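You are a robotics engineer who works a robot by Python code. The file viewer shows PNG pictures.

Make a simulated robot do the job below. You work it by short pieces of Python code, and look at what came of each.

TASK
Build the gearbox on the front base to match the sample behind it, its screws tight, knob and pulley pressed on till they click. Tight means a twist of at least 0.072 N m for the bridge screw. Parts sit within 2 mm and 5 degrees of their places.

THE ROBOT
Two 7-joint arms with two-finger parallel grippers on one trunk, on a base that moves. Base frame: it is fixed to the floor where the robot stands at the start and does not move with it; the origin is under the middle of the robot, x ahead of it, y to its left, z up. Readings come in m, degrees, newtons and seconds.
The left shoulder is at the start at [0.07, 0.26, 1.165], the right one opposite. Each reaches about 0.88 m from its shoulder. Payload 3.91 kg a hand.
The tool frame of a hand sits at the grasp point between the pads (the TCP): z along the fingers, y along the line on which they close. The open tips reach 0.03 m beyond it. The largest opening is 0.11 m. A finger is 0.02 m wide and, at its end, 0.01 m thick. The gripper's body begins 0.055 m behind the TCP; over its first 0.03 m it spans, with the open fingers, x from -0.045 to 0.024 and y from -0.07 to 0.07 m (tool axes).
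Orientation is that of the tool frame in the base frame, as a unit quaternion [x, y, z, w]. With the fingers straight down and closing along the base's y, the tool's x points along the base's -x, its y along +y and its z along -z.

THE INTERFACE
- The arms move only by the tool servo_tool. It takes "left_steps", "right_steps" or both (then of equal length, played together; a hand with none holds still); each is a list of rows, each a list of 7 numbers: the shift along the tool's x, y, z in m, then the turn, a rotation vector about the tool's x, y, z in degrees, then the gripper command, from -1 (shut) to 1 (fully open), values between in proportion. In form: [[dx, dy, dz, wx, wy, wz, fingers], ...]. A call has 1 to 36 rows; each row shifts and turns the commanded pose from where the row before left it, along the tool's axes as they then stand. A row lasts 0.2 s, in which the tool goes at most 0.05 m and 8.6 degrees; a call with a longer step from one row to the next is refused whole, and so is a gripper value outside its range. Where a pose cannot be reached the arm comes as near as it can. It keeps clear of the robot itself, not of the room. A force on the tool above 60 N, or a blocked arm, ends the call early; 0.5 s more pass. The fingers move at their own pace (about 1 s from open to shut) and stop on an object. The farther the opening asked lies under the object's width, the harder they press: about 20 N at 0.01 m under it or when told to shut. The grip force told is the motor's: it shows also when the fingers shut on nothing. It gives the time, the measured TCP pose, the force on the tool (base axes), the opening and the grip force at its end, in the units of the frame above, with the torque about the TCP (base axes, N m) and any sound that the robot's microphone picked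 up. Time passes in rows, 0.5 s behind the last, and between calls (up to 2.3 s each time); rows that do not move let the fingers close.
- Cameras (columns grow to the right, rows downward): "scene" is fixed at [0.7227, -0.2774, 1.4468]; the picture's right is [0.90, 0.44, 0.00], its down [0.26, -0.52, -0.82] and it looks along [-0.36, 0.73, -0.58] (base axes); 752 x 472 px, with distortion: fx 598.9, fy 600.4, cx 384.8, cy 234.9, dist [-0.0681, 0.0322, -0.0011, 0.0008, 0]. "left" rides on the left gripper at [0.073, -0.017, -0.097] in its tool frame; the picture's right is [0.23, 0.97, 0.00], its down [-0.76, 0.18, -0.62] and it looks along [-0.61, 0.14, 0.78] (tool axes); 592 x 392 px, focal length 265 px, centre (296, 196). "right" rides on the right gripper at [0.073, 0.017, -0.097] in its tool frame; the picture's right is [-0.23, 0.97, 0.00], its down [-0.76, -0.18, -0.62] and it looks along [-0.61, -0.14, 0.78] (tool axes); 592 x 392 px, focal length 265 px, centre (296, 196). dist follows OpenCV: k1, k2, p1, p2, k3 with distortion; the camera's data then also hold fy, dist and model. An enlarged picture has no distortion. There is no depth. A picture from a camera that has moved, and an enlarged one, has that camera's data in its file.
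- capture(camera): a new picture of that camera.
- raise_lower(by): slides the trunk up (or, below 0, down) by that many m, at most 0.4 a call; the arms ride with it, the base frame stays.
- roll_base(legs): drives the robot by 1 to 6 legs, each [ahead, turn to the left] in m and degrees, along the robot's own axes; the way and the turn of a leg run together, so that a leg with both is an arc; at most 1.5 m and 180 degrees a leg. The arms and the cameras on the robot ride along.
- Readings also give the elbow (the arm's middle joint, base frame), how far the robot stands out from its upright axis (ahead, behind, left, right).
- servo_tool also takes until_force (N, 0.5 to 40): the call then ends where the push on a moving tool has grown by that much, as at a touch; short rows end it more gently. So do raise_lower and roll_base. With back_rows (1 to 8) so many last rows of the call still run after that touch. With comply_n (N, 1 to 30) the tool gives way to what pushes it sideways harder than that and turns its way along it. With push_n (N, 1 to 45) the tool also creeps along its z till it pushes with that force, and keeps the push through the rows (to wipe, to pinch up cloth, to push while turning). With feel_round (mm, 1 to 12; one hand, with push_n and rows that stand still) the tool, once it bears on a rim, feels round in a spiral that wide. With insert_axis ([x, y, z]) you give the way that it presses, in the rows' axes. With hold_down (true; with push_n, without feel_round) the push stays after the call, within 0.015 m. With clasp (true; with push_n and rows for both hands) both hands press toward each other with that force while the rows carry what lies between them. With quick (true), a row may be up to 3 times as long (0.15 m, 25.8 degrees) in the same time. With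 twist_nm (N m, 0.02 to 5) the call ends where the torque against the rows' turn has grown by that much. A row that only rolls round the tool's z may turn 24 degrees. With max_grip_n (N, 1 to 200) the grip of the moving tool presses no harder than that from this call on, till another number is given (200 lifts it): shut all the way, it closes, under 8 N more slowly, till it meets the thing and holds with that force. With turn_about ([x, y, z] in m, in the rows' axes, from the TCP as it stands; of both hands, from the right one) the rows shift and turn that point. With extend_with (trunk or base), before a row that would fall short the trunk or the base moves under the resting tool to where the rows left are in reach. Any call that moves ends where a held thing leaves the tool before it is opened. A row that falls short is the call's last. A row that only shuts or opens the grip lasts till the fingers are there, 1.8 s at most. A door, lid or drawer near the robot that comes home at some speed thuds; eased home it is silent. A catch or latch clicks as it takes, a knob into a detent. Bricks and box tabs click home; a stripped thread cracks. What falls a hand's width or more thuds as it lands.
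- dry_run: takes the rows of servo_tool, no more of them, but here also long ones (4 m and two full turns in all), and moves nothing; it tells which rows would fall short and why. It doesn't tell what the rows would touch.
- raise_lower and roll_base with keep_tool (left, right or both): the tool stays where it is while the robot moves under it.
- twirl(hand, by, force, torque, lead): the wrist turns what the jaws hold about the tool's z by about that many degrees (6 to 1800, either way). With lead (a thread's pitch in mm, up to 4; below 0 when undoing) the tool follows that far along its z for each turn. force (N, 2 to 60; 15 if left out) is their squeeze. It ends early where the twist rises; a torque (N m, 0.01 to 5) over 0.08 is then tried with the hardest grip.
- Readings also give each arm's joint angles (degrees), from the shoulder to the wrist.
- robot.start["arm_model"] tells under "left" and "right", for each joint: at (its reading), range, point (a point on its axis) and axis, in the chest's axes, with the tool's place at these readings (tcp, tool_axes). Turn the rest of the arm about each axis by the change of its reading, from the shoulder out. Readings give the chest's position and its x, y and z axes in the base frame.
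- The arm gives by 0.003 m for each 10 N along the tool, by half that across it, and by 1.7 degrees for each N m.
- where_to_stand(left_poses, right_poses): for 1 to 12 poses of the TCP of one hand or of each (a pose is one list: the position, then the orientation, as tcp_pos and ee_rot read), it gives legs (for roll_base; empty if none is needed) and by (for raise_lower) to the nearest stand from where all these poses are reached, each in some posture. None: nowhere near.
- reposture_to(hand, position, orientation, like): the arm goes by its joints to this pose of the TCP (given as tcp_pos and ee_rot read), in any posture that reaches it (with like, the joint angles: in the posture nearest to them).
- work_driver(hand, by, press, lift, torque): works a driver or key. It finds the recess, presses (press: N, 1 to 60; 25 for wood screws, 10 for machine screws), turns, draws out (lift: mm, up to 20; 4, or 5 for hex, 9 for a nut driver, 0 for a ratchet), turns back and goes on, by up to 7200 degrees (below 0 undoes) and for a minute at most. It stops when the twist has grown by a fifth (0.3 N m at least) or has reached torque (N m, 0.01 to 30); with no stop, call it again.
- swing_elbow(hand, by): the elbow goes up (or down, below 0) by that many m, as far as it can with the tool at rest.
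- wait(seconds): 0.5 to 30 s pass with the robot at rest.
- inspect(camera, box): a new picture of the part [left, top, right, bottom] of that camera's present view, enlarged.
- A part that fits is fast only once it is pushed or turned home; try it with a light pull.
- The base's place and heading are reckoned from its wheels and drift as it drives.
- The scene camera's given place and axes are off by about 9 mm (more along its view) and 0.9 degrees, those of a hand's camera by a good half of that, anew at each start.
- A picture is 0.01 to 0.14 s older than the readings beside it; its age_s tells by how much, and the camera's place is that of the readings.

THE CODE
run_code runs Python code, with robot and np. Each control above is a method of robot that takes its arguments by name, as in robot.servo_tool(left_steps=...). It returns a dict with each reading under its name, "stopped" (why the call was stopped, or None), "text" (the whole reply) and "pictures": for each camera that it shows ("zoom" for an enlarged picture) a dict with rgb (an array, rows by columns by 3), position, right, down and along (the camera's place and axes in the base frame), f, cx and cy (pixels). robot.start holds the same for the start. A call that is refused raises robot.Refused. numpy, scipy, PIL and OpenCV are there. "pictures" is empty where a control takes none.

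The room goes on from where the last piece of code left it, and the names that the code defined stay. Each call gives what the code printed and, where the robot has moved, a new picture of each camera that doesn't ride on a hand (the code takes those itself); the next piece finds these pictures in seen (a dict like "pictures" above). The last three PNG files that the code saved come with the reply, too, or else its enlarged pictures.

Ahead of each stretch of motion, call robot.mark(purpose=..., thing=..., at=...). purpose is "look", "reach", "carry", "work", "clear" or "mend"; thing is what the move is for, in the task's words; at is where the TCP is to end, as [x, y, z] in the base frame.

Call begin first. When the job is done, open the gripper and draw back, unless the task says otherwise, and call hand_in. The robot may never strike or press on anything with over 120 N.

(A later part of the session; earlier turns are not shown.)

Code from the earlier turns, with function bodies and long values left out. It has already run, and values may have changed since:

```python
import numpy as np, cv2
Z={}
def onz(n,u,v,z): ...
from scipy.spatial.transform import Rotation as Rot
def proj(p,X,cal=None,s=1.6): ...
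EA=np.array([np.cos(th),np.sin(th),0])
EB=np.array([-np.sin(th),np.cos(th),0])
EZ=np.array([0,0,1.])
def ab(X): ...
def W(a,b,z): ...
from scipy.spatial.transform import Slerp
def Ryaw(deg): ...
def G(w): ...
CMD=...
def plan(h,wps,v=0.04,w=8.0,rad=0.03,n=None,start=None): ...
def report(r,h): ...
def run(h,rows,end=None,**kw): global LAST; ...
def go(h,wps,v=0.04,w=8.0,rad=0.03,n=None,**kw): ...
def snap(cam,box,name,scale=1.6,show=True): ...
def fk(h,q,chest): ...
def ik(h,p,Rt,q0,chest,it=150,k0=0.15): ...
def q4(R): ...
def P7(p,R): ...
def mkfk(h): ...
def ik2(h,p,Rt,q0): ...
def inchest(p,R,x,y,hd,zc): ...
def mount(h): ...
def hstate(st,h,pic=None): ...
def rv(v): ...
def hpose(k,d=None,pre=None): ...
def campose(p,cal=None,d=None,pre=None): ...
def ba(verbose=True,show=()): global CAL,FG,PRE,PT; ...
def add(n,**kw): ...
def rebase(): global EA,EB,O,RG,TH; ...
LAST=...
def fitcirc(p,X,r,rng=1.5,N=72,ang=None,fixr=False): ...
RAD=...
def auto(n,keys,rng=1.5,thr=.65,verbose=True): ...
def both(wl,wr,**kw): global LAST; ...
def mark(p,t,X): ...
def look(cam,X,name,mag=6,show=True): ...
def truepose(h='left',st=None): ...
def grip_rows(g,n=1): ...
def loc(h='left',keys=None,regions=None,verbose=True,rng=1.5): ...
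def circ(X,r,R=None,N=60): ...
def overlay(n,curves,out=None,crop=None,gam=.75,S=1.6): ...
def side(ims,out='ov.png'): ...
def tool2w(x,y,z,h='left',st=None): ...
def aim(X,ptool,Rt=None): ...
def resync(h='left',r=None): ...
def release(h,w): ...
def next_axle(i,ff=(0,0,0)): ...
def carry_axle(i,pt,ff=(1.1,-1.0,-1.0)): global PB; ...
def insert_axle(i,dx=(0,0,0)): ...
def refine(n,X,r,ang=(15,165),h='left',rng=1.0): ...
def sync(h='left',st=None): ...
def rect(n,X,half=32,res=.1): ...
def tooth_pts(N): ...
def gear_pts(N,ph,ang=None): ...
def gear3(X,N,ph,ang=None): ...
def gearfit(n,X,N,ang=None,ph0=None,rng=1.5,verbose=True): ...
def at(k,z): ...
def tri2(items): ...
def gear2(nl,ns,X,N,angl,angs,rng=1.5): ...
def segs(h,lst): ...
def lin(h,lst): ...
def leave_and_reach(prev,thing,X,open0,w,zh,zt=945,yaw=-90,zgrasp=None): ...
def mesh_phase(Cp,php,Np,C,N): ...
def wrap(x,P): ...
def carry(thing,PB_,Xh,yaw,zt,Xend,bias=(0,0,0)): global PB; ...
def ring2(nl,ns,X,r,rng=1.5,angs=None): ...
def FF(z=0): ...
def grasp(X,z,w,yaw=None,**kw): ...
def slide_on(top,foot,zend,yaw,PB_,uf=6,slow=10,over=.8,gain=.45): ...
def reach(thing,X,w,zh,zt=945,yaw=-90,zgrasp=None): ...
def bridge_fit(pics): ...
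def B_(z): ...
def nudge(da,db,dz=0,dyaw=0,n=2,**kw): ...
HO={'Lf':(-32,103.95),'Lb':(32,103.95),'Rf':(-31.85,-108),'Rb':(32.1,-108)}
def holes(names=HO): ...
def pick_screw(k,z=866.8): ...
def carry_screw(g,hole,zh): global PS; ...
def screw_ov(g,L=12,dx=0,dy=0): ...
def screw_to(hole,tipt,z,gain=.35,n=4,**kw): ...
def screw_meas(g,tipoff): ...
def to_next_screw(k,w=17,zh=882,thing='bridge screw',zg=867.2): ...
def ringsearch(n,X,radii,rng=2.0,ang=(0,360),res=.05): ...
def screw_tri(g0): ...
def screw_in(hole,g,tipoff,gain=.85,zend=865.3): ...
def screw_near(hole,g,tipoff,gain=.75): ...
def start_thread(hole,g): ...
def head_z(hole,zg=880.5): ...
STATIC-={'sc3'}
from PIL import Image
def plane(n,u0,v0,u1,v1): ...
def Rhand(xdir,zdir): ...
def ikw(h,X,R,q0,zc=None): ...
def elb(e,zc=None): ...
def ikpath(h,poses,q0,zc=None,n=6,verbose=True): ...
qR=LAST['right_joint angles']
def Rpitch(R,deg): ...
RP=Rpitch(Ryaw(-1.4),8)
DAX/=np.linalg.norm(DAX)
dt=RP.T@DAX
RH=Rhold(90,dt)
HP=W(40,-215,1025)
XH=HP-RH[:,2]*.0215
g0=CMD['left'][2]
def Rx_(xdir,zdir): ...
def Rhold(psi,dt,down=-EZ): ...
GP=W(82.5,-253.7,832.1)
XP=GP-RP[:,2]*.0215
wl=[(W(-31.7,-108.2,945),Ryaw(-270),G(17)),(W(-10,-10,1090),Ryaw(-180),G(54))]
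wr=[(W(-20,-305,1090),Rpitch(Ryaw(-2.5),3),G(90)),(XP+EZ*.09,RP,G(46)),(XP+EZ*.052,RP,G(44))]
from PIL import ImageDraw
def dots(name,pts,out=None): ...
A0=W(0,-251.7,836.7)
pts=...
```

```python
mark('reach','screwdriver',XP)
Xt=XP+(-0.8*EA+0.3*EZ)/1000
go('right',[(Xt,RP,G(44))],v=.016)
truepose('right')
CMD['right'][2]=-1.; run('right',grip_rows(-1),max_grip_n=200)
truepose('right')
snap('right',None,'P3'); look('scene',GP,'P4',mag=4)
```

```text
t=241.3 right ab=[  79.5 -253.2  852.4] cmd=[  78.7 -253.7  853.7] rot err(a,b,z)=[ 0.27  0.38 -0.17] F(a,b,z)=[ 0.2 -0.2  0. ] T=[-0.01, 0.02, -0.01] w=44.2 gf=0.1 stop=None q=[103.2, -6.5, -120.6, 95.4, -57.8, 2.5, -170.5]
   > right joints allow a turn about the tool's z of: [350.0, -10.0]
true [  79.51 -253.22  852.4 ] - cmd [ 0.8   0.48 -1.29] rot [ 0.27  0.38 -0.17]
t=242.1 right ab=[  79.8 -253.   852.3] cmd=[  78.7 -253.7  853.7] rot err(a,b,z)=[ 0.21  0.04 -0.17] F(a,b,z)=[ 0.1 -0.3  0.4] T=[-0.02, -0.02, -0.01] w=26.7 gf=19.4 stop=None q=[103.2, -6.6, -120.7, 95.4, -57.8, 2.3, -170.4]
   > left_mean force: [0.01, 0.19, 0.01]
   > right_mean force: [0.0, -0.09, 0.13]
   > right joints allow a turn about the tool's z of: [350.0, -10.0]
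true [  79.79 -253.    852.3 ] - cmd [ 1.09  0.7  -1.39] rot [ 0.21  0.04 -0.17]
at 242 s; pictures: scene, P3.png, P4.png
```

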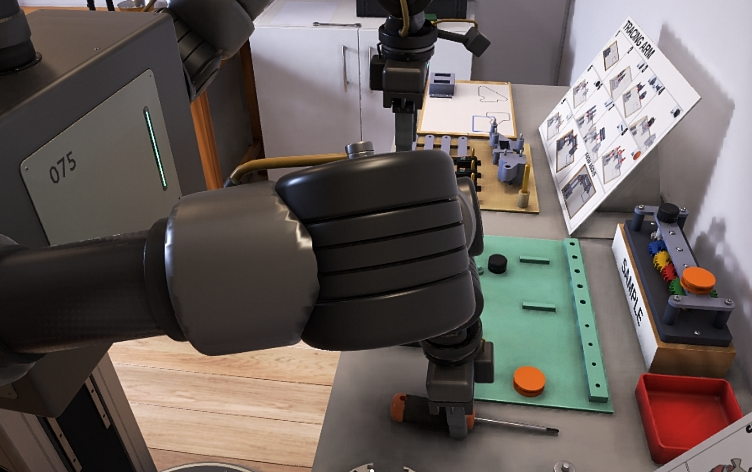

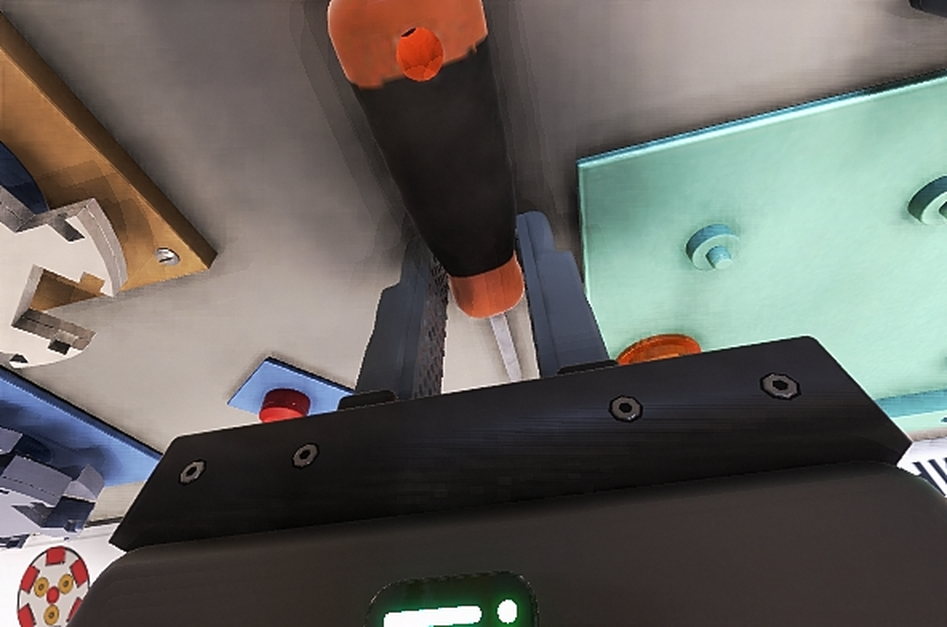

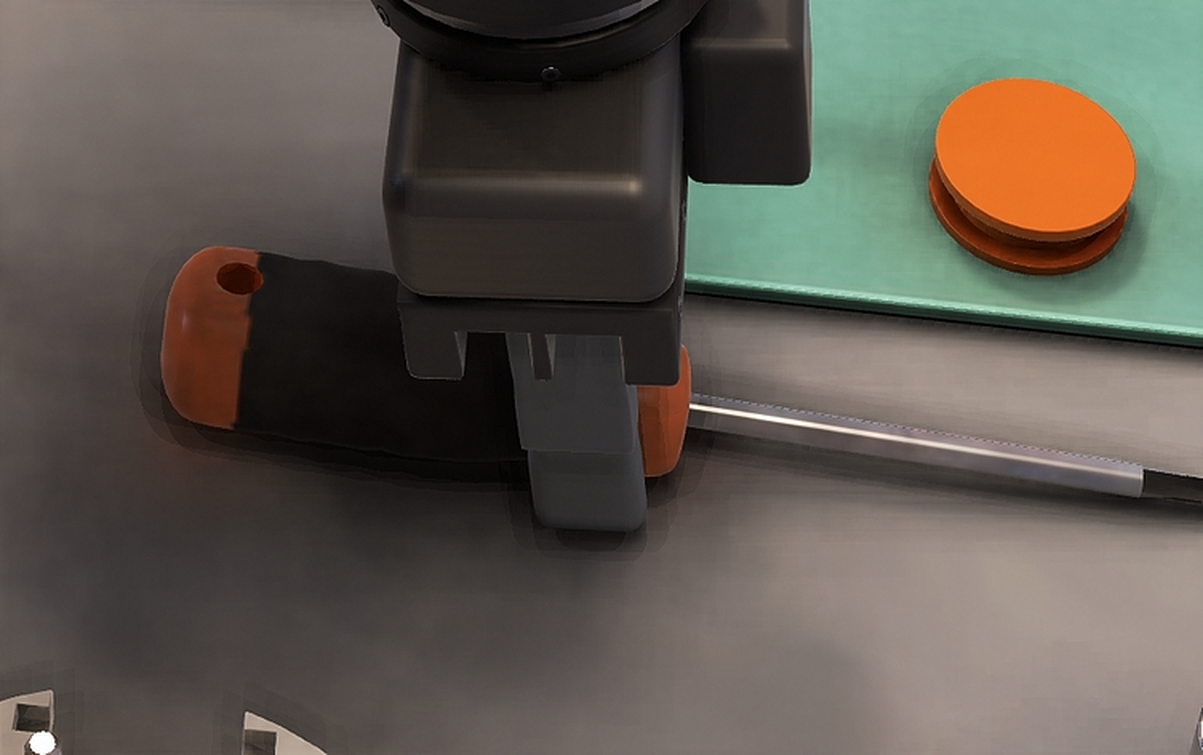

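```python
loc('right',keys=['pb','py','pg'],rng=2)
Rr,tr=truepose('right'); PICK=dict(R=Rr.copy(),t=tr.copy(),cmd=[np.copy(x) for x in CMD['right']])
REAR0=A0+DAX*(-.0023); TIP0=W(202.6,-256.6,825.8)
DR=dict(rear=Rr.T@(REAR0-tr),tip=Rr.T@(TIP0-tr)); dt=DR['tip']-DR['rear']; DL=np.linalg.norm(dt); dt/=DL; print(DR,DL,dt)
RH=Rhold(90,dt); print((np.c_[EA,EB,EZ].T@RH).round(2))
HP=W(32,-205,1108)  # rear end of the handle at the handover
XH=HP-RH@DR['rear']; print(ab(XH).round(1))
def trace(h,rows,start=None):
    p,R=(start or CMD[h])[:2]; out=[]
    for r in rows:
        p=p+R@np.array(r[:3]); R=R@Rot.from_rotvec(np.radians(r[3:6])).as_matrix(); out.append((p,R))
    return out
sl=Slerp([0,1],Rot.from_matrix([RP,RH]))
wr=[(CMD['right'][0]+EZ*.05,RP),(W(65,-245,985),sl(.4).as_matrix()),(XH,RH)]
wl=[(W(0,-50,1150),Ryaw(-180),G(54)),(W(20,-130,1185),Ryaw(-180)),(HP+EZ*.046,Ryaw(-180),G(54))]
n=max(len(plan('left',wl,v=.03,w=7)[0]),len(plan('right',wr,v=.03,w=7)[0]))
TL=trace('left',plan('left',wl,v=.03,w=7,n=n)[0]); TR=trace('right',plan('right',wr,v=.03,w=7,n=n)[0])
for (pl,Rl),(pr,Rq) in zip(TL,TR):
    print('Ltips',ab(pl+Rl[:,2]*.03).round(0),'R',ab(pr).round(0),'rear',ab(pr+Rq@DR['rear']).round(0),'tip',ab(pr+Rq@DR['tip']).round(0),'cam',ab(pr+Rq@[.073,.017,-.097]).round(0),'wrist',ab(pr+Rq@[0,0,-.22]).round(0))
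both(wl,wr,dry=True,v=.03,w=7)
ikpath('right',[tuple(CMD['right'][:2])]+[w[:2] for w in wr],LAST['right_joint angles'])
```

```text
loc {'pb': 0.01} d [ 0.01 -0.36 -0.29] [-0.02 -0.    0.  ]
true [  79.58 -253.72  852.3 ] - cmd [ 0.87 -0.02 -1.39] rot [ 0.18  0.05 -0.16]
true [  79.58 -253.72  852.3 ] - cmd [ 0.87 -0.02 -1.39] rot [ 0.18  0.05 -0.16]
{'rear': array([ 0.0833, -0.0002,  0.004 ]), 'tip': array([-0.1182,  0.0003,  0.0433])} 0.20525216169432003 [-0.9816  0.0024  0.1911]
[[ 0.    1.    0.  ]
 [ 0.19 -0.    0.98]
 [ 0.98 -0.   -0.19]]
[  32.  -224.9 1027. ]
Ltips [  -9.  -12. 1063.] R [  79. -254.  862.] rear [  -3. -252.  847.] tip [ 202. -256.  836.] cam [  -7. -235.  948.] wrist [  48. -254. 1080.]
Ltips [  -8.  -17. 1071.] R [  79. -254.  884.] rear [  -3. -252.  868.] tip [ 202. -256.  857.] cam [  -7. -235.  970.] wrist [  48. -254. 1101.]
Ltips [  -7.  -24. 1081.] R [  77. -253.  910.] rear [  -5. -250.  896.] tip [ 200. -256.  883.] cam [  -8. -234.  997.] wrist [  48. -254. 1128.]
Ltips [  -5.  -31. 1091.] R [  76. -252.  920.] rear [  -7. -243.  911.] tip [ 196. -262.  884.] cam [  -1. -234. 1013.] wrist [  61. -267. 1139.]
Ltips [  -3.  -38. 1102.] R [  74. -251.  930.] rear [  -8. -235.  927.] tip [ 191. -266.  885.] cam [   5. -234. 1029.] wrist [  73. -280. 1148.]
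Ltips [  -1.  -46. 1111.] R [  72. -250.  941.] rear [  -8. -229.  945.] tip [ 184. -270.  887.] cam [  11. -235. 1046.] wrist [  83. -295. 1156.]
Ltips [   1.  -55. 1119.] R [  70. -248.  953.] rear [  -8. -222.  964.] tip [ 177. -272.  890.] cam [  17. -237. 1063.] wrist [  92. -309. 1163.]
Ltips [   4.  -66. 1126.] R [  69. -247.  963.] rear [  -7. -216.  981.] tip [ 169. -274.  891.] cam [  24. -240. 1077.] wrist [  99. -324. 1167.]
Ltips [   7.  -77. 1132.] R [  66. -246.  972.] rear [  -5. -211.  998.] tip [ 159. -274.  892.] cam [  29. -244. 1089.] wrist [ 104. -338. 1168.]
Ltips [   9.  -88. 1137.] R [  63. -244.  980.] rear [  -4. -207. 1013.] tip [ 148. -273.  892.] cam [  34. -248. 1099.] wrist [ 107. -353. 1167.]
Ltips [  12.  -99. 1141.] R [  61. -242.  986.] rear [  -1. -203. 1026.] tip [ 138. -271.  891.] cam [  39. -253. 1106.] wrist [ 108. -367. 1161.]
Ltips [  15. -110. 1146.] R [  58. -241.  991.] rear [   2. -200. 1038.] tip [ 126. -267.  889.] cam [  44. -258. 1112.] wrist [ 107. -380. 1154.]
Ltips [  18. -122. 1149.] R [  55. -239.  997.] rear [   5. -198. 1050.] tip [ 115. -263.  888.] cam [  47. -264. 1117.] wrist [ 105. -393. 1146.]
Ltips [  20. -135. 1149.] R [  52. -237. 1002.] rear [   9. -196. 1061.] tip [ 102. -257.  888.] cam [  50. -270. 1120.] wrist [  99. -404. 1137.]
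Ltips [  23. -147. 1147.] R [  48. -235. 1007.] rear [  12. -196. 1071.] tip [  90. -250.  889.] cam [  52. -276. 1122.] wrist [  92. -414. 1127.]
Ltips [  25. -159. 1143.] R [  45. -233. 1011.] rear [  16. -196. 1080.] tip [  77. -243.  889.] cam [  53. -282. 1123.] wrist [  84. -422. 1115.]
Ltips [  26. -170. 1138.] R [  42. -231. 1015.] rear [  20. -197. 1088.] tip [  65. -234.  891.] cam [  54. -288. 1122.] wrist [  73. -430. 1103.]
Ltips [  28. -182. 1134.] R [  38. -229. 1019.] rear [  24. -199. 1095.] tip [  54. -225.  894.] cam [  53. -294. 1121.] wrist [  61. -435. 1092.]
Ltips [  30. -193. 1129.] R [  35. -227. 1023.] rear [  28. -202. 1102.] tip [  43. -215.  898.] cam [  52. -300. 1120.] wrist [  47. -439. 1080.]
Ltips [  31. -202. 1125.] R [  33. -225. 1026.] rear [  31. -204. 1106.] tip [  35. -208.  901.] cam [  50. -304. 1118.] wrist [  37. -440. 1072.]
Ltips [  32. -205. 1124.] R [  32. -225. 1027.] rear [  32. -205. 1108.] tip [  32. -205.  903.] cam [  49. -306. 1117.] wrist [  32. -441. 1069.]
21 every row is in reach
   [  79. -254.  904.] [ 113.   -8. -123.   99.  -53.   10. -166.] err 0.0 margin 5.7 worst 4.3 elbow [  -3. -448. 1297.]
   [  65. -245.  985.] [ 109.   13. -110.   99.  -41.   28. -144.] err 0.0 margin 27.5 worst 4.3 elbow [  -1. -583. 1276.]
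   [  32. -225. 1027.] [  65.   33.  -71.  118.  -28.    6. -107.] err 0.0 margin 26.2 worst 4.3 elbow [ -58. -701. 1034.]
at 242 s; pictures: scene, 1060_zoom.png
```

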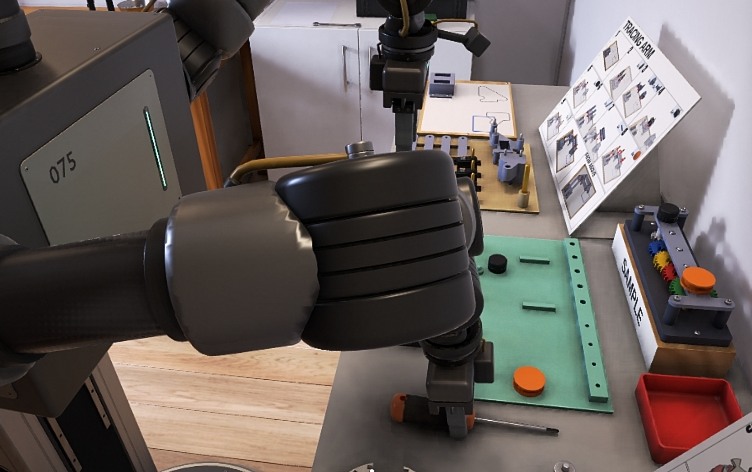

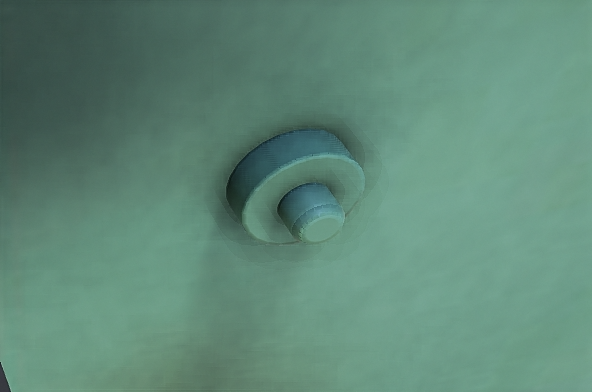

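```python
mark('carry','screwdriver',XH)
both(wl,wr,v=.03,w=7)
snap('right',None,'H0'); snap('left',None,'H1')
```

```text
t=246.6 left ab=[  30.8 -203.7 1152.2] cmd=[  32. -205. 1154.] rot err(a,b,z)=[ 0.04  0.23 -0.13] F(a,b,z)=[ 0.3 -0.2 -0.2] T=[0.0, -0.03, 0.01] w=53.9 gf=0.1 stop=None q=[138.8, 9.0, -108.9, 105.0, -66.1, 43.7, 10.4]
   > left joints allow a turn about the tool's z of: [190.0, -160.0]
   > right joints allow a turn about the tool's z of: [280.0, -70.0]
t=246.6 right ab=[  34.7 -225.4 1027.7] cmd=[  32.  -224.9 1027. ] rot err(a,b,z)=[0.06 0.13 0.03] F(a,b,z)=[ 0.5 -0.2 -0.3] T=[-0.03, -0.02, -0.01] w=26.7 gf=19.9 stop=None q=[69.1, 33.6, -77.7, 117.3, -21.9, 6.9, -106.7]
   > left joints allow a turn about the tool's z of: [190.0, -160.0]
   > right joints allow a turn about the tool's z of: [280.0, -70.0]
at 247 s; pictures: scene, H0.png, H1.png
```

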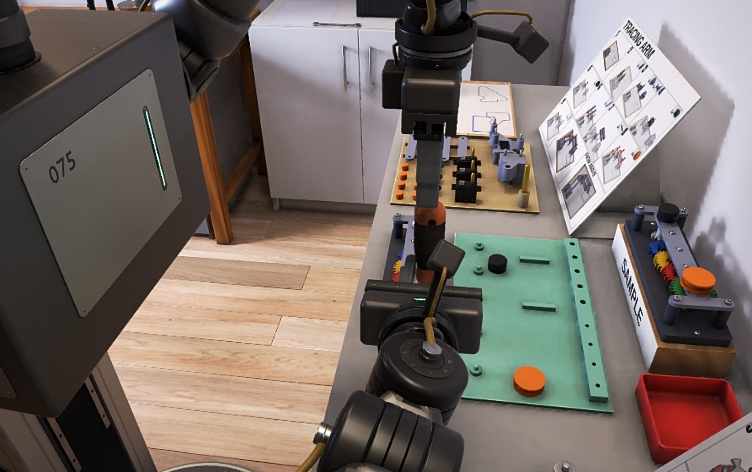

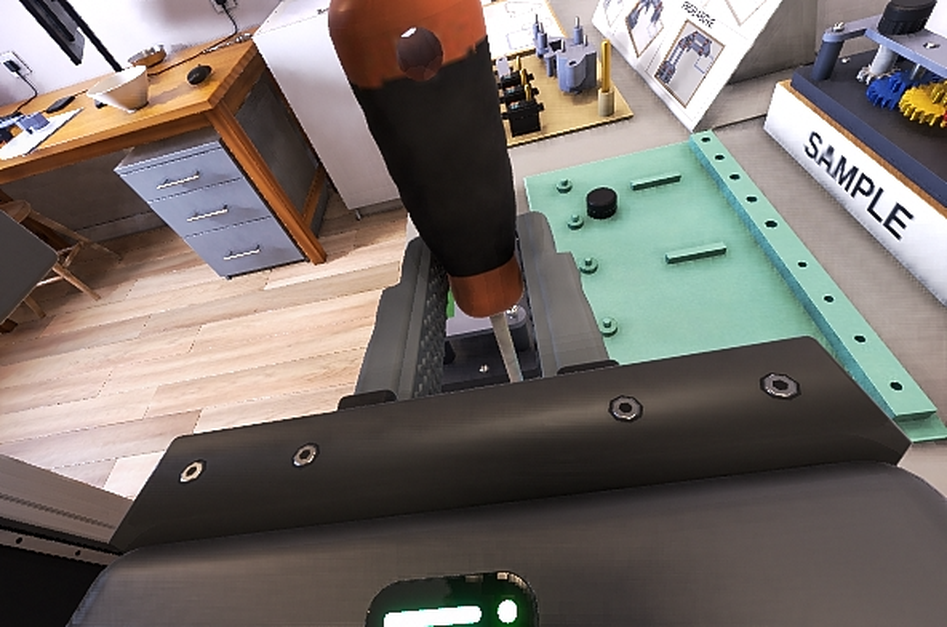

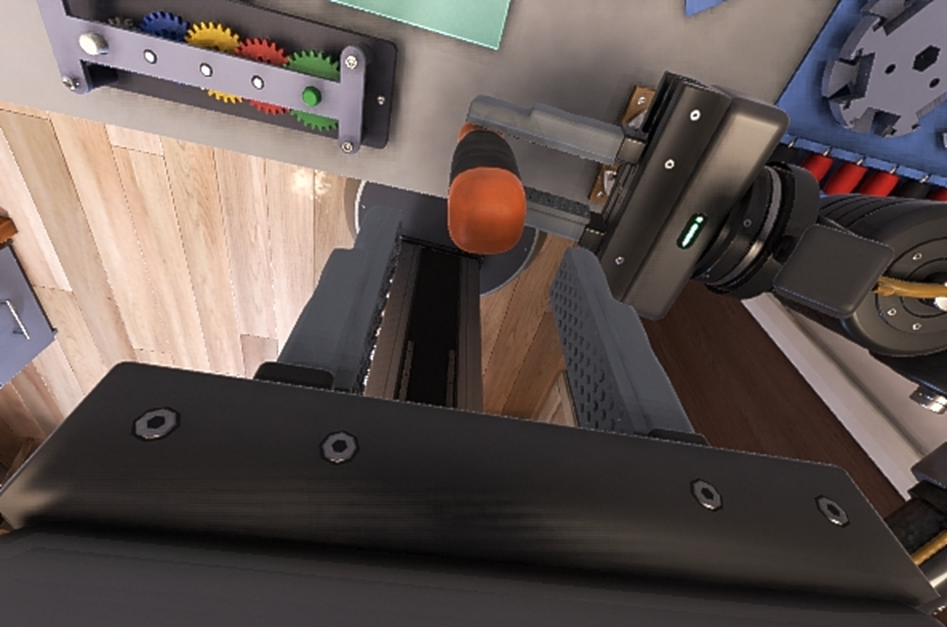

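```python
Rr,tr=truepose('right'); Rl,tl=truepose('left')
rear=tr+Rr@DR['rear']; tip=tr+Rr@DR['tip']; print('rear',ab(rear).round(1),'tip',ab(tip).round(1))
look('scene',W(32,-215,1112),'H2',mag=6); look('left',rear-EZ*.03,'H3',mag=3)
ax=(tip-rear)/DL
dots('H2',[rear+ax*s/1000+EA*k*.0161 for s in [15,30,50] for k in(-1,1)]+[rear]+[tool2w(x,y,z) for x in(-10,10) for y in (-37,37) for z in (25,0)])
dots('H3',[rear+ax*s/1000+EB*k*.0168 for s in [15,50] for k in(-1,1)]+[rear,tip])
print('left y axis',(Rl[:,1]@np.c_[EA,EB,EZ]).round(2))
```

```text
true [  34.72 -225.43 1027.7 ] - cmd [ 2.69 -0.57  0.65] rot [0.06 0.13 0.03]
true [  30.79 -203.66 1152.2 ] - cmd [-1.21  1.34 -1.8 ] rot [ 0.04  0.23 -0.13]
rear [  34.9 -205.7 1108.7] tip [  34.4 -205.4  903.4]
left y axis [-0. -1. -0.]
at 247 s; pictures: H2.png, H3.png
```

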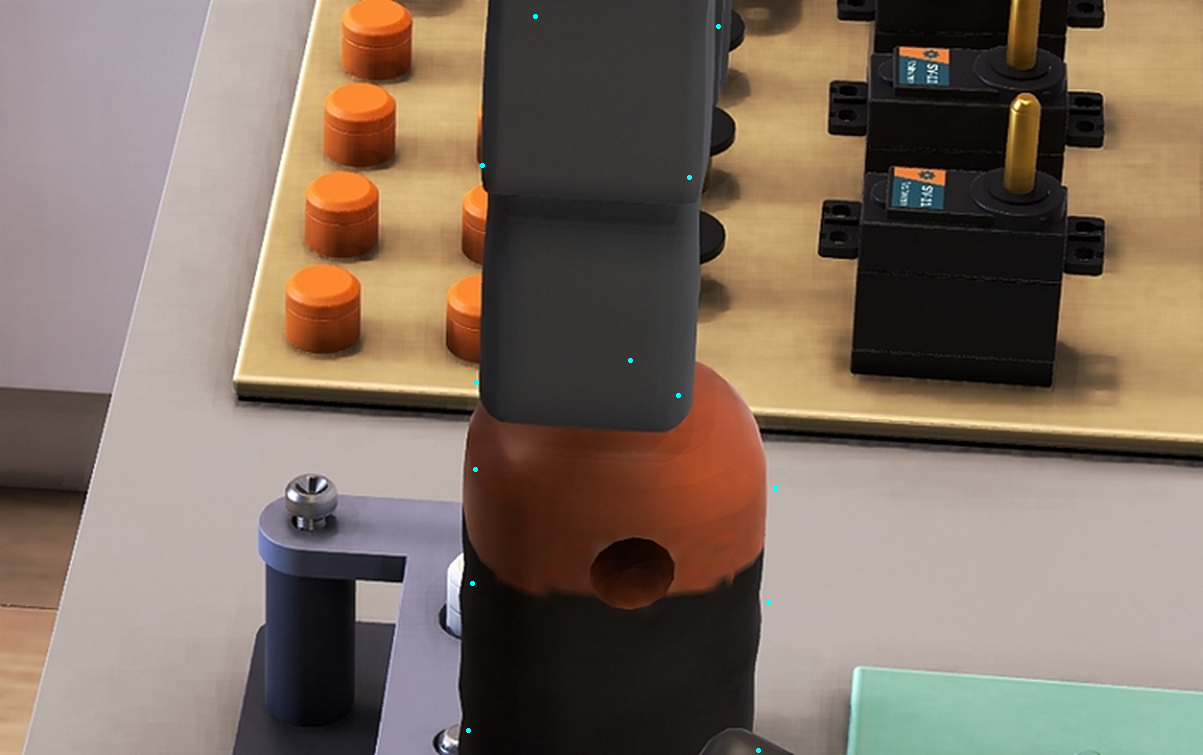

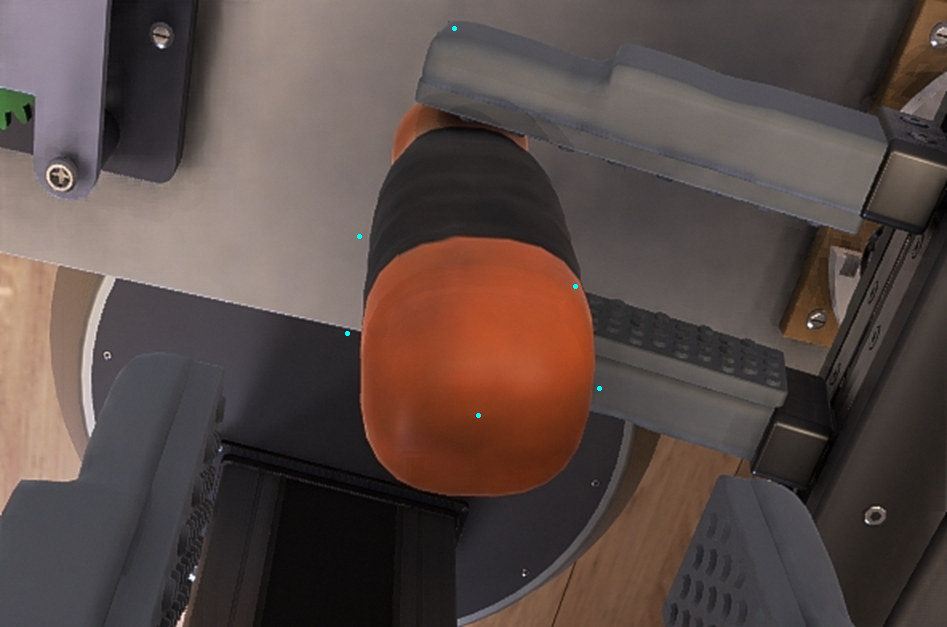

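```python
Xg=CMD['left'][0]+(2.0*EA-2.4*EB-67*EZ)/1000
Rg=Rot.from_rotvec(np.radians(-0.1)*EB).as_matrix()@Ryaw(-180)
rows,e=plan('left',[(CMD['left'][0]+(2.0*EA-2.4*EB-15*EZ)/1000,Rg,G(54)),(Xg,Rg,G(46))],v=.016)
print(robot.dry_run(left_steps=rows)['text'])
mark('reach','screwdriver',Xg)
run('left',rows,e)
Rr,tr=truepose('right'); Rl,tl=truepose('left')
rear=tr+Rr@DR['rear']; tip=tr+Rr@DR['tip']; ax=(tip-rear)/DL
look('scene',W(32,-215,1075),'H4',mag=6); look('left',rear+ax*.08,'H5',mag=2); look('right',rear+ax*.04,'H6',mag=2.5)
```

```text
every row is in reach
t=248.7 left ab=[  33.7 -206.3 1086.4] cmd=[  34.  -207.4 1087. ] rot err(a,b,z)=[ 0.04  0.33 -0.13] F(a,b,z)=[-0.6 -0.1  0.4] T=[-0.02, 0.02, -0.02] w=45.7 gf=0.1 stop=None q=[131.9, 8.5, -110.6, 109.9, -62.2, 34.4, 15.4]
   > left joints allow a turn about the tool's z of: [190.0, -160.0]
true [  34.15 -224.6  1027.3 ] - cmd [2.13 0.26 0.25] rot [-0.11  0.09 -0.03]
true [  33.7  -206.25 1086.4 ] - cmd [-0.3   1.15 -0.6 ] rot [ 0.04  0.33 -0.13]
at 249 s; pictures: scene, H4.png, H5.png, H6.png
```

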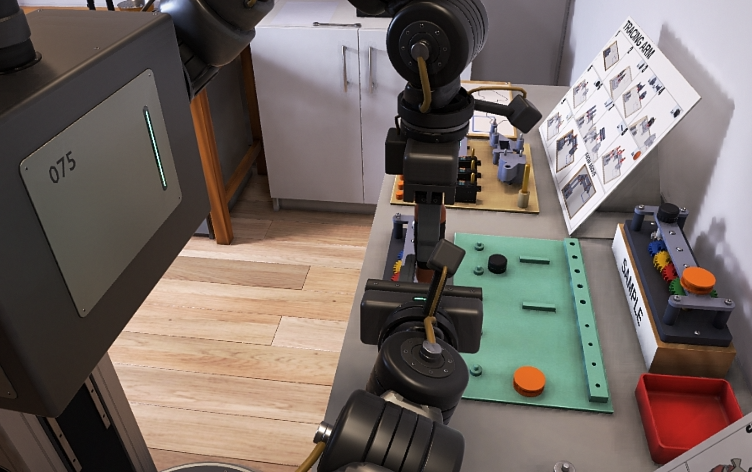

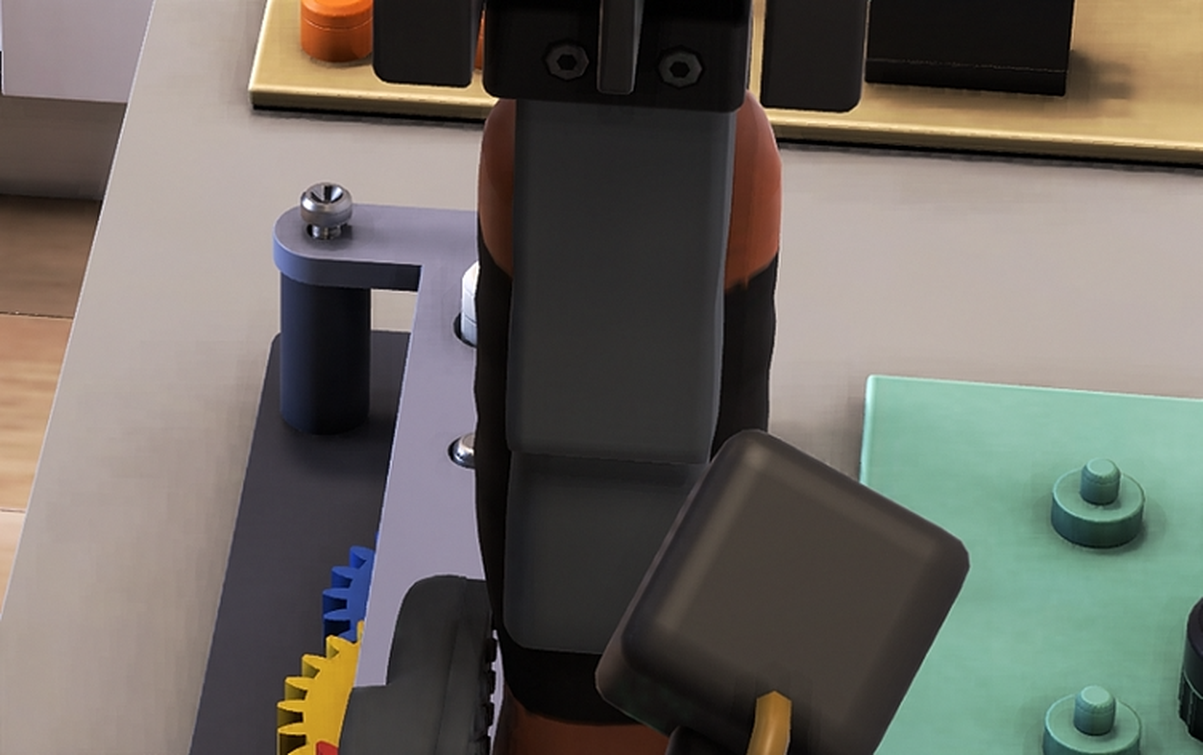

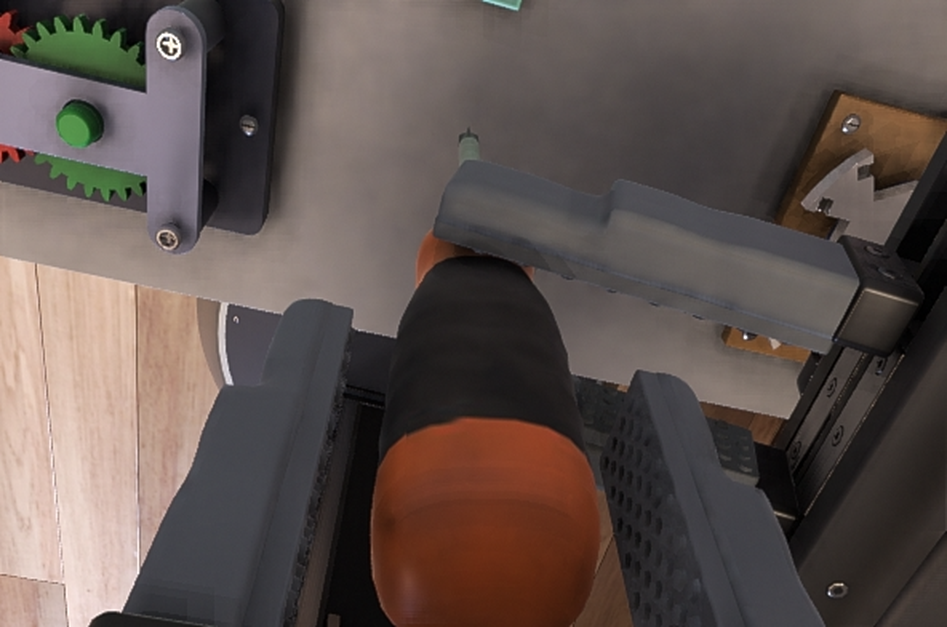

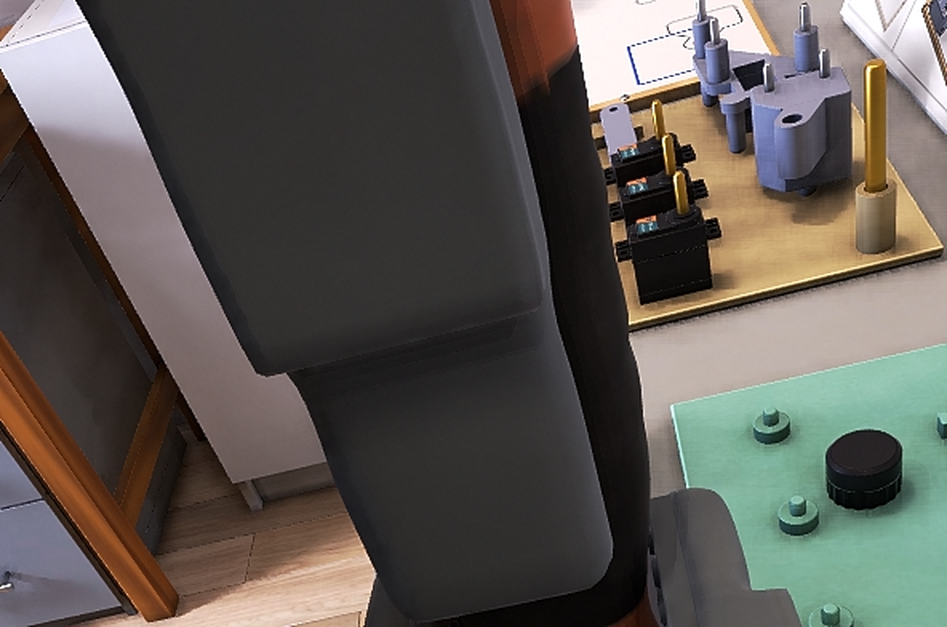

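```python
HAND=dict(left=[np.copy(x) for x in CMD['left']],right=[np.copy(x) for x in CMD['right']])
CMD['left'][2]=-1.; r=run('left',grip_rows(-1),max_grip_n=200); report(r,'right')
look('left',rear+ax*.08,'H7',mag=2)
```

```text
t=249.5 left ab=[  34.  -206.  1086.5] cmd=[  34.  -207.4 1087. ] rot err(a,b,z)=[ 0.13  0.19 -0.24] F(a,b,z)=[-0.3  1.9  1. ] T=[0.02, 0.03, -0.01] w=29.3 gf=20.2 stop=None q=[131.9, 8.4, -110.7, 109.7, -62.3, 34.6, 15.3]
   > left_mean force: [-0.45, 1.11, 0.14]
   > right_mean force: [0.07, -0.84, -0.96]
   > left joints allow a turn about the tool's z of: [190.0, -160.0]
t=249.5 right ab=[  34.3 -225.1 1027.1] cmd=[  32.  -224.9 1027. ] rot err(a,b,z)=[ 0.02  0.18 -0.04] F(a,b,z)=[-0.4 -1.5 -1.7] T=[0.05, 0.04, -0.02] w=26.7 gf=20.2 stop=None q=[69.1, 33.7, -77.7, 117.4, -21.9, 7.0, -106.6]
   > left_mean force: [-0.45, 1.11, 0.14]
   > right_mean force: [0.07, -0.84, -0.96]
   > left joints allow a turn about the tool's z of: [190.0, -160.0]
at 250 s; pictures: scene, H7.png
```

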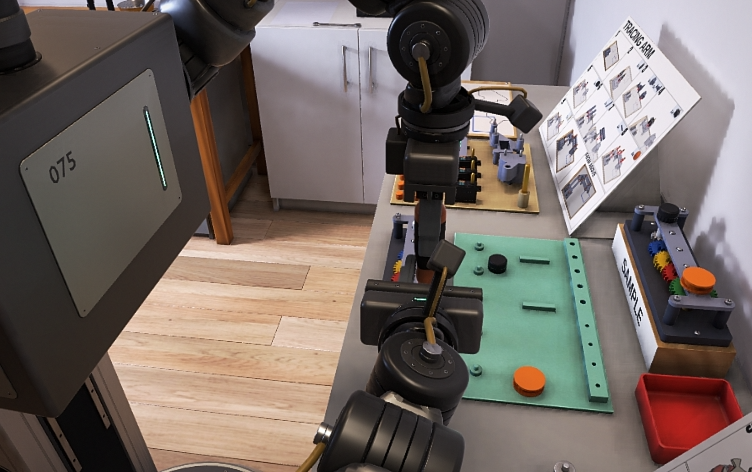

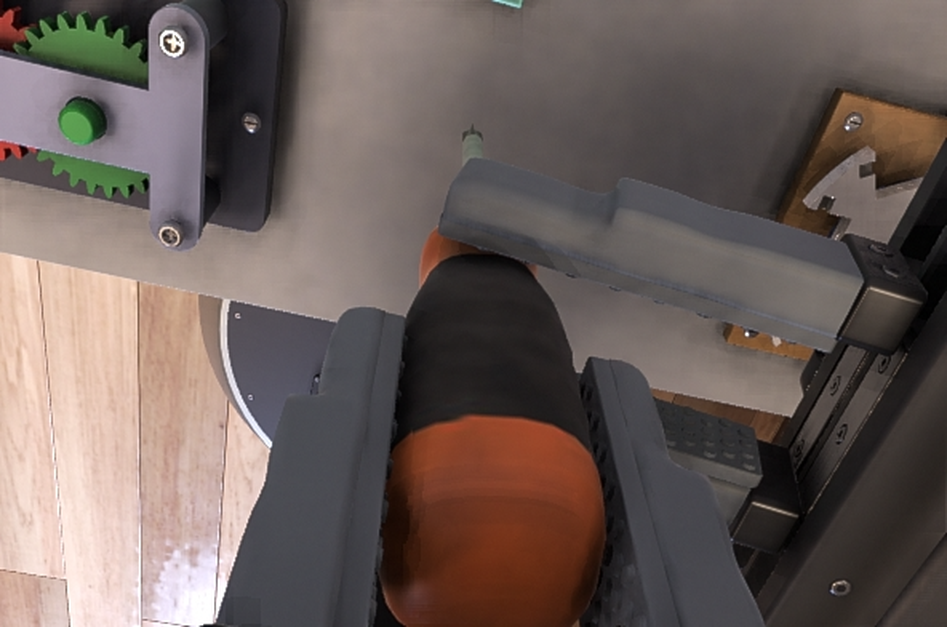

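```python
XW=W(15,-345,1012)
ikpath('right',[tuple(CMD['right'][:2]),(XW,RH)],LAST['right_joint angles'])
PTIP=np.array([0,0,183.5])
R180=Ryaw(-180)
Xh=W(*HO['Rb'],880.2+8.5+183.5)
wl=[(W(33,-150,1086),R180),(Xh,R180)]
wr=[(CMD['right'][0]-RH[:,2]*.03,RH,G(46)),(XW,RH,G(46))]
mark('clear','screwdriver',XW)
r=run('right',release('right',46)); report(r,'left')
mark('carry','screwdriver',Xh)
both(wl,wr,v=.022)
truepose('left')
look('scene',W(*HO['Rb'],888),'T0',mag=6); look('left',W(*HO['Rb'],888),'T1',mag=6)
```

```text
[  15. -345. 1012.] [  59.   51.  -65.  122.  -29.   20. -112.] err 0.0 margin 21.6 worst 21.6 elbow [-142. -792. 1041.]
t=250.1 right ab=[  34.8 -224.2 1027.1] cmd=[  32.  -224.9 1027. ] rot err(a,b,z)=[ 0.02  0.18 -0.04] F(a,b,z)=[ 0.2 -0.5  0.4] T=[0.0, -0.03, 0.01] w=45.9 gf=0.0 stop=None q=[69.1, 33.5, -77.7, 117.3, -21.9, 6.9, -106.6]
   > left_mean force: [-0.42, 0.89, 0.41]
   > right_mean force: [0.4, -0.77, -0.67]
   > right joints allow a turn about the tool's z of: [280.0, -70.0]
t=250.1 left ab=[  34.2 -206.4 1086.1] cmd=[  34.  -207.4 1087. ] rot err(a,b,z)=[-0.19  0.36 -0.24] F(a,b,z)=[ 0.1 -0.4  0.6] T=[-0.02, 0.0, -0.03] w=28.9 gf=20.0 stop=None q=[131.9, 8.5, -110.6, 109.8, -62.2, 34.4, 15.3]
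   > left_mean force: [-0.42, 0.89, 0.41]
   > right_mean force: [0.4, -0.77, -0.67]
   > right joints allow a turn about the tool's z of: [280.0, -70.0]
t=252.1 left ab=[  32.8 -106.6 1070.7] cmd=[  32.1 -108.  1072.2] rot err(a,b,z)=[-0.19  0.26 -0.24] F(a,b,z)=[-0.3  0.2  0.5] T=[0.04, 0.01, -0.05] w=28.9 gf=19.9 stop=None q=[132.9, 22.5, -115.1, 121.1, -63.3, 30.2, 10.0]
   > left joints allow a turn about the tool's z of: [180.0, -160.0]
   > right joints allow a turn about the tool's z of: [280.0, -60.0]
t=252.1 right ab=[  15.1 -345.  1011. ] cmd=[  15. -345. 1012.] rot err(a,b,z)=[-0.05  0.16  0.14] F(a,b,z)=[-0.3  0.  -0.3] T=[-0.01, 0.04, 0.01] w=45.9 gf=0.1 stop=None q=[66.1, 52.4, -76.9, 122.1, -20.8, 20.4, -110.9]
   > left joints allow a turn about the tool's z of: [180.0, -160.0]
   > right joints allow a turn about the tool's z of: [280.0, -60.0]
true [  32.78 -106.63 1070.7 ] - cmd [ 0.68  1.37 -1.5 ] rot [-0.19  0.26 -0.24]
at 252 s; pictures: scene, T0.png, T1.png
```

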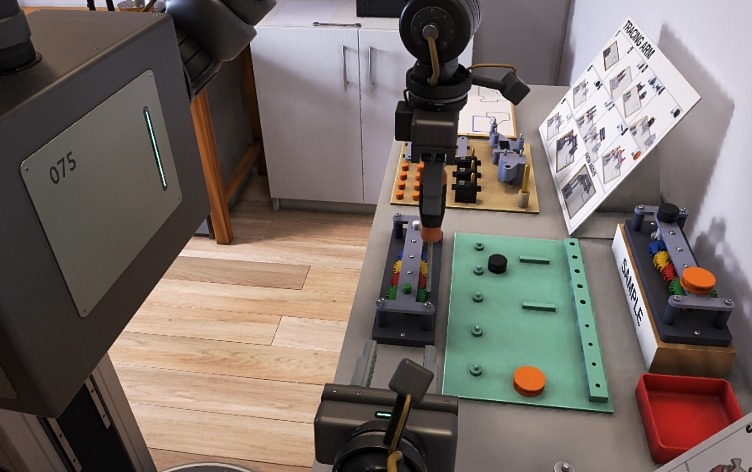

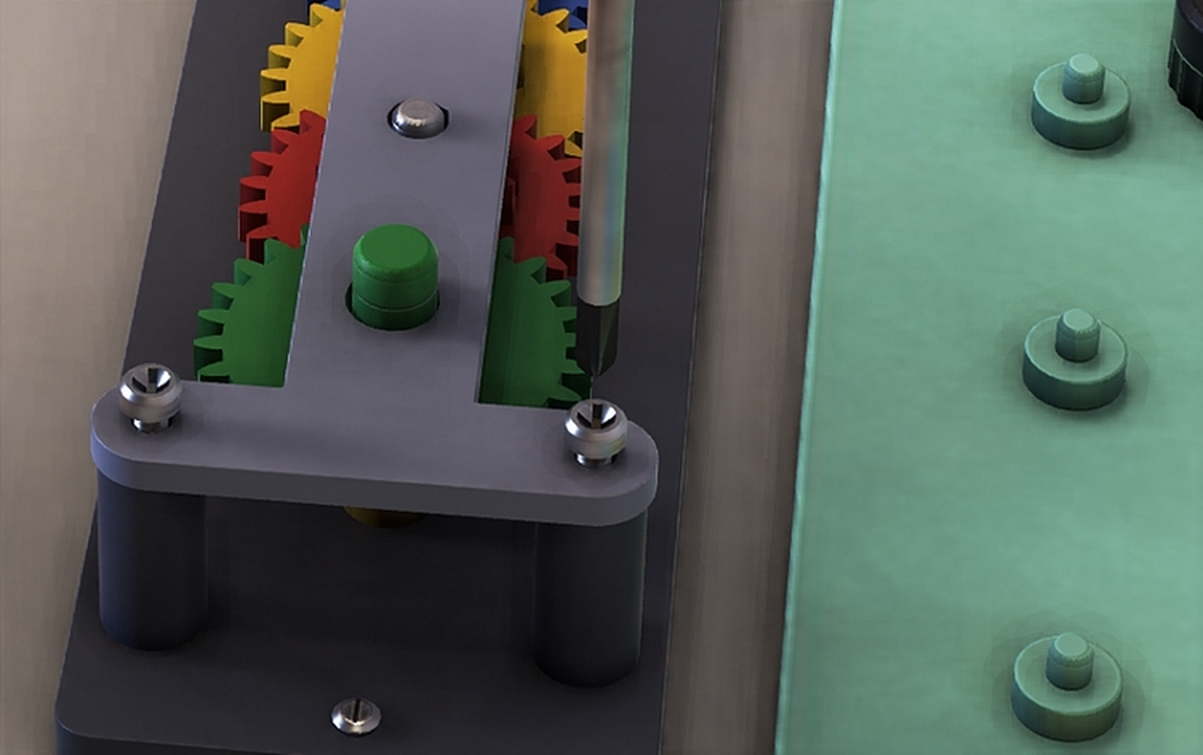

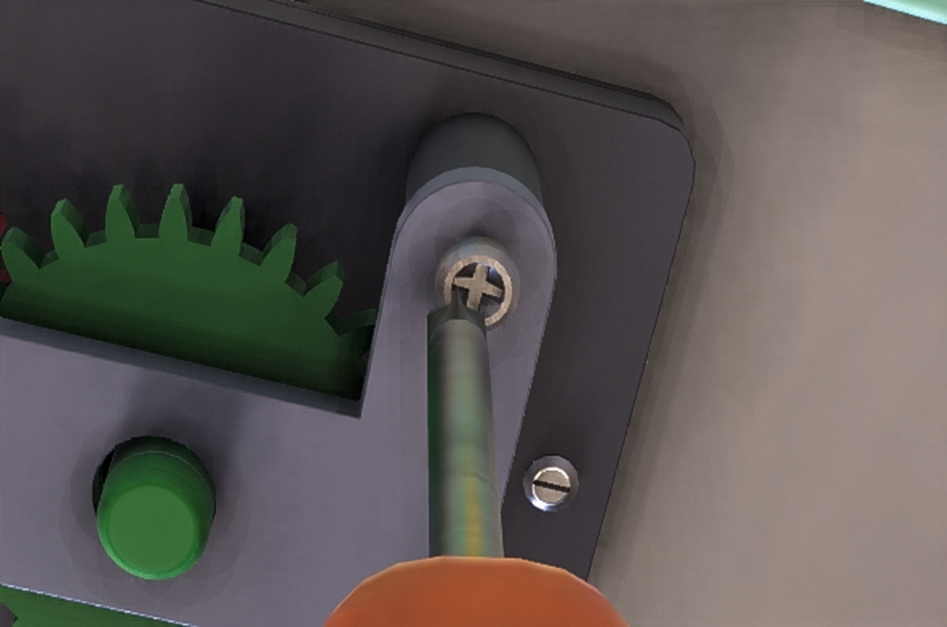

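```python
print('elbow R',ab(LAST['right_elbow']).round(0),'L',ab(LAST['left_elbow']).round(0))
PT['cRb']=W(*HO['Rb'],880.2); RAD['cRb']=2.85
loc('left',keys=['pb','py','pg','pe','pulley','cRb'])
for n in ['T0','T1']:
    f=fitcirc(Z[n],PT['cRb'],2.85,1.0); print(n,ab(f[0]).round(2),f[1:],proj(Z[n],f[0]).round(1))
def crop(name,cx,cy,w=110,k=5,out='c.png',gam=1):
    im=Image.open(name+'.png').convert('RGB').crop((cx-w,cy-w,cx+w,cy+w)).resize((2*w*k,2*w*k),Image.BICUBIC)
    if gam!=1: im=Image.fromarray((255*(np.asarray(im)/255)**gam).astype(np.uint8))
    im.save(out)
crop('T0',600,360,90,5,'c0.png',.55); crop('T1',470,300,70,6,'c1.png',.6)
```

```text
elbow R [-135. -798. 1070.] L [ -47.  119. 1402.]
loc {'cRb': 0.02} d [-0.4   0.41  0.02] [ 0.04  0.04 -0.  ]
true [  32.13 -106.7  1070.59] - cmd [ 0.03  1.3  -1.61] rot [-0.11  0.23 -0.26]
T0 [  32.21 -107.93  880.2 ] (np.float64(2.7491795504466645), np.float64(0.7083333333333334)) [596.5 416. ]
T1 [  32.07 -107.98  880.2 ] (np.float64(2.8694709698488348), np.float64(0.8333333333333334)) [477.6 292.1]
at 252 s; pictures: c0.png, c1.png
```

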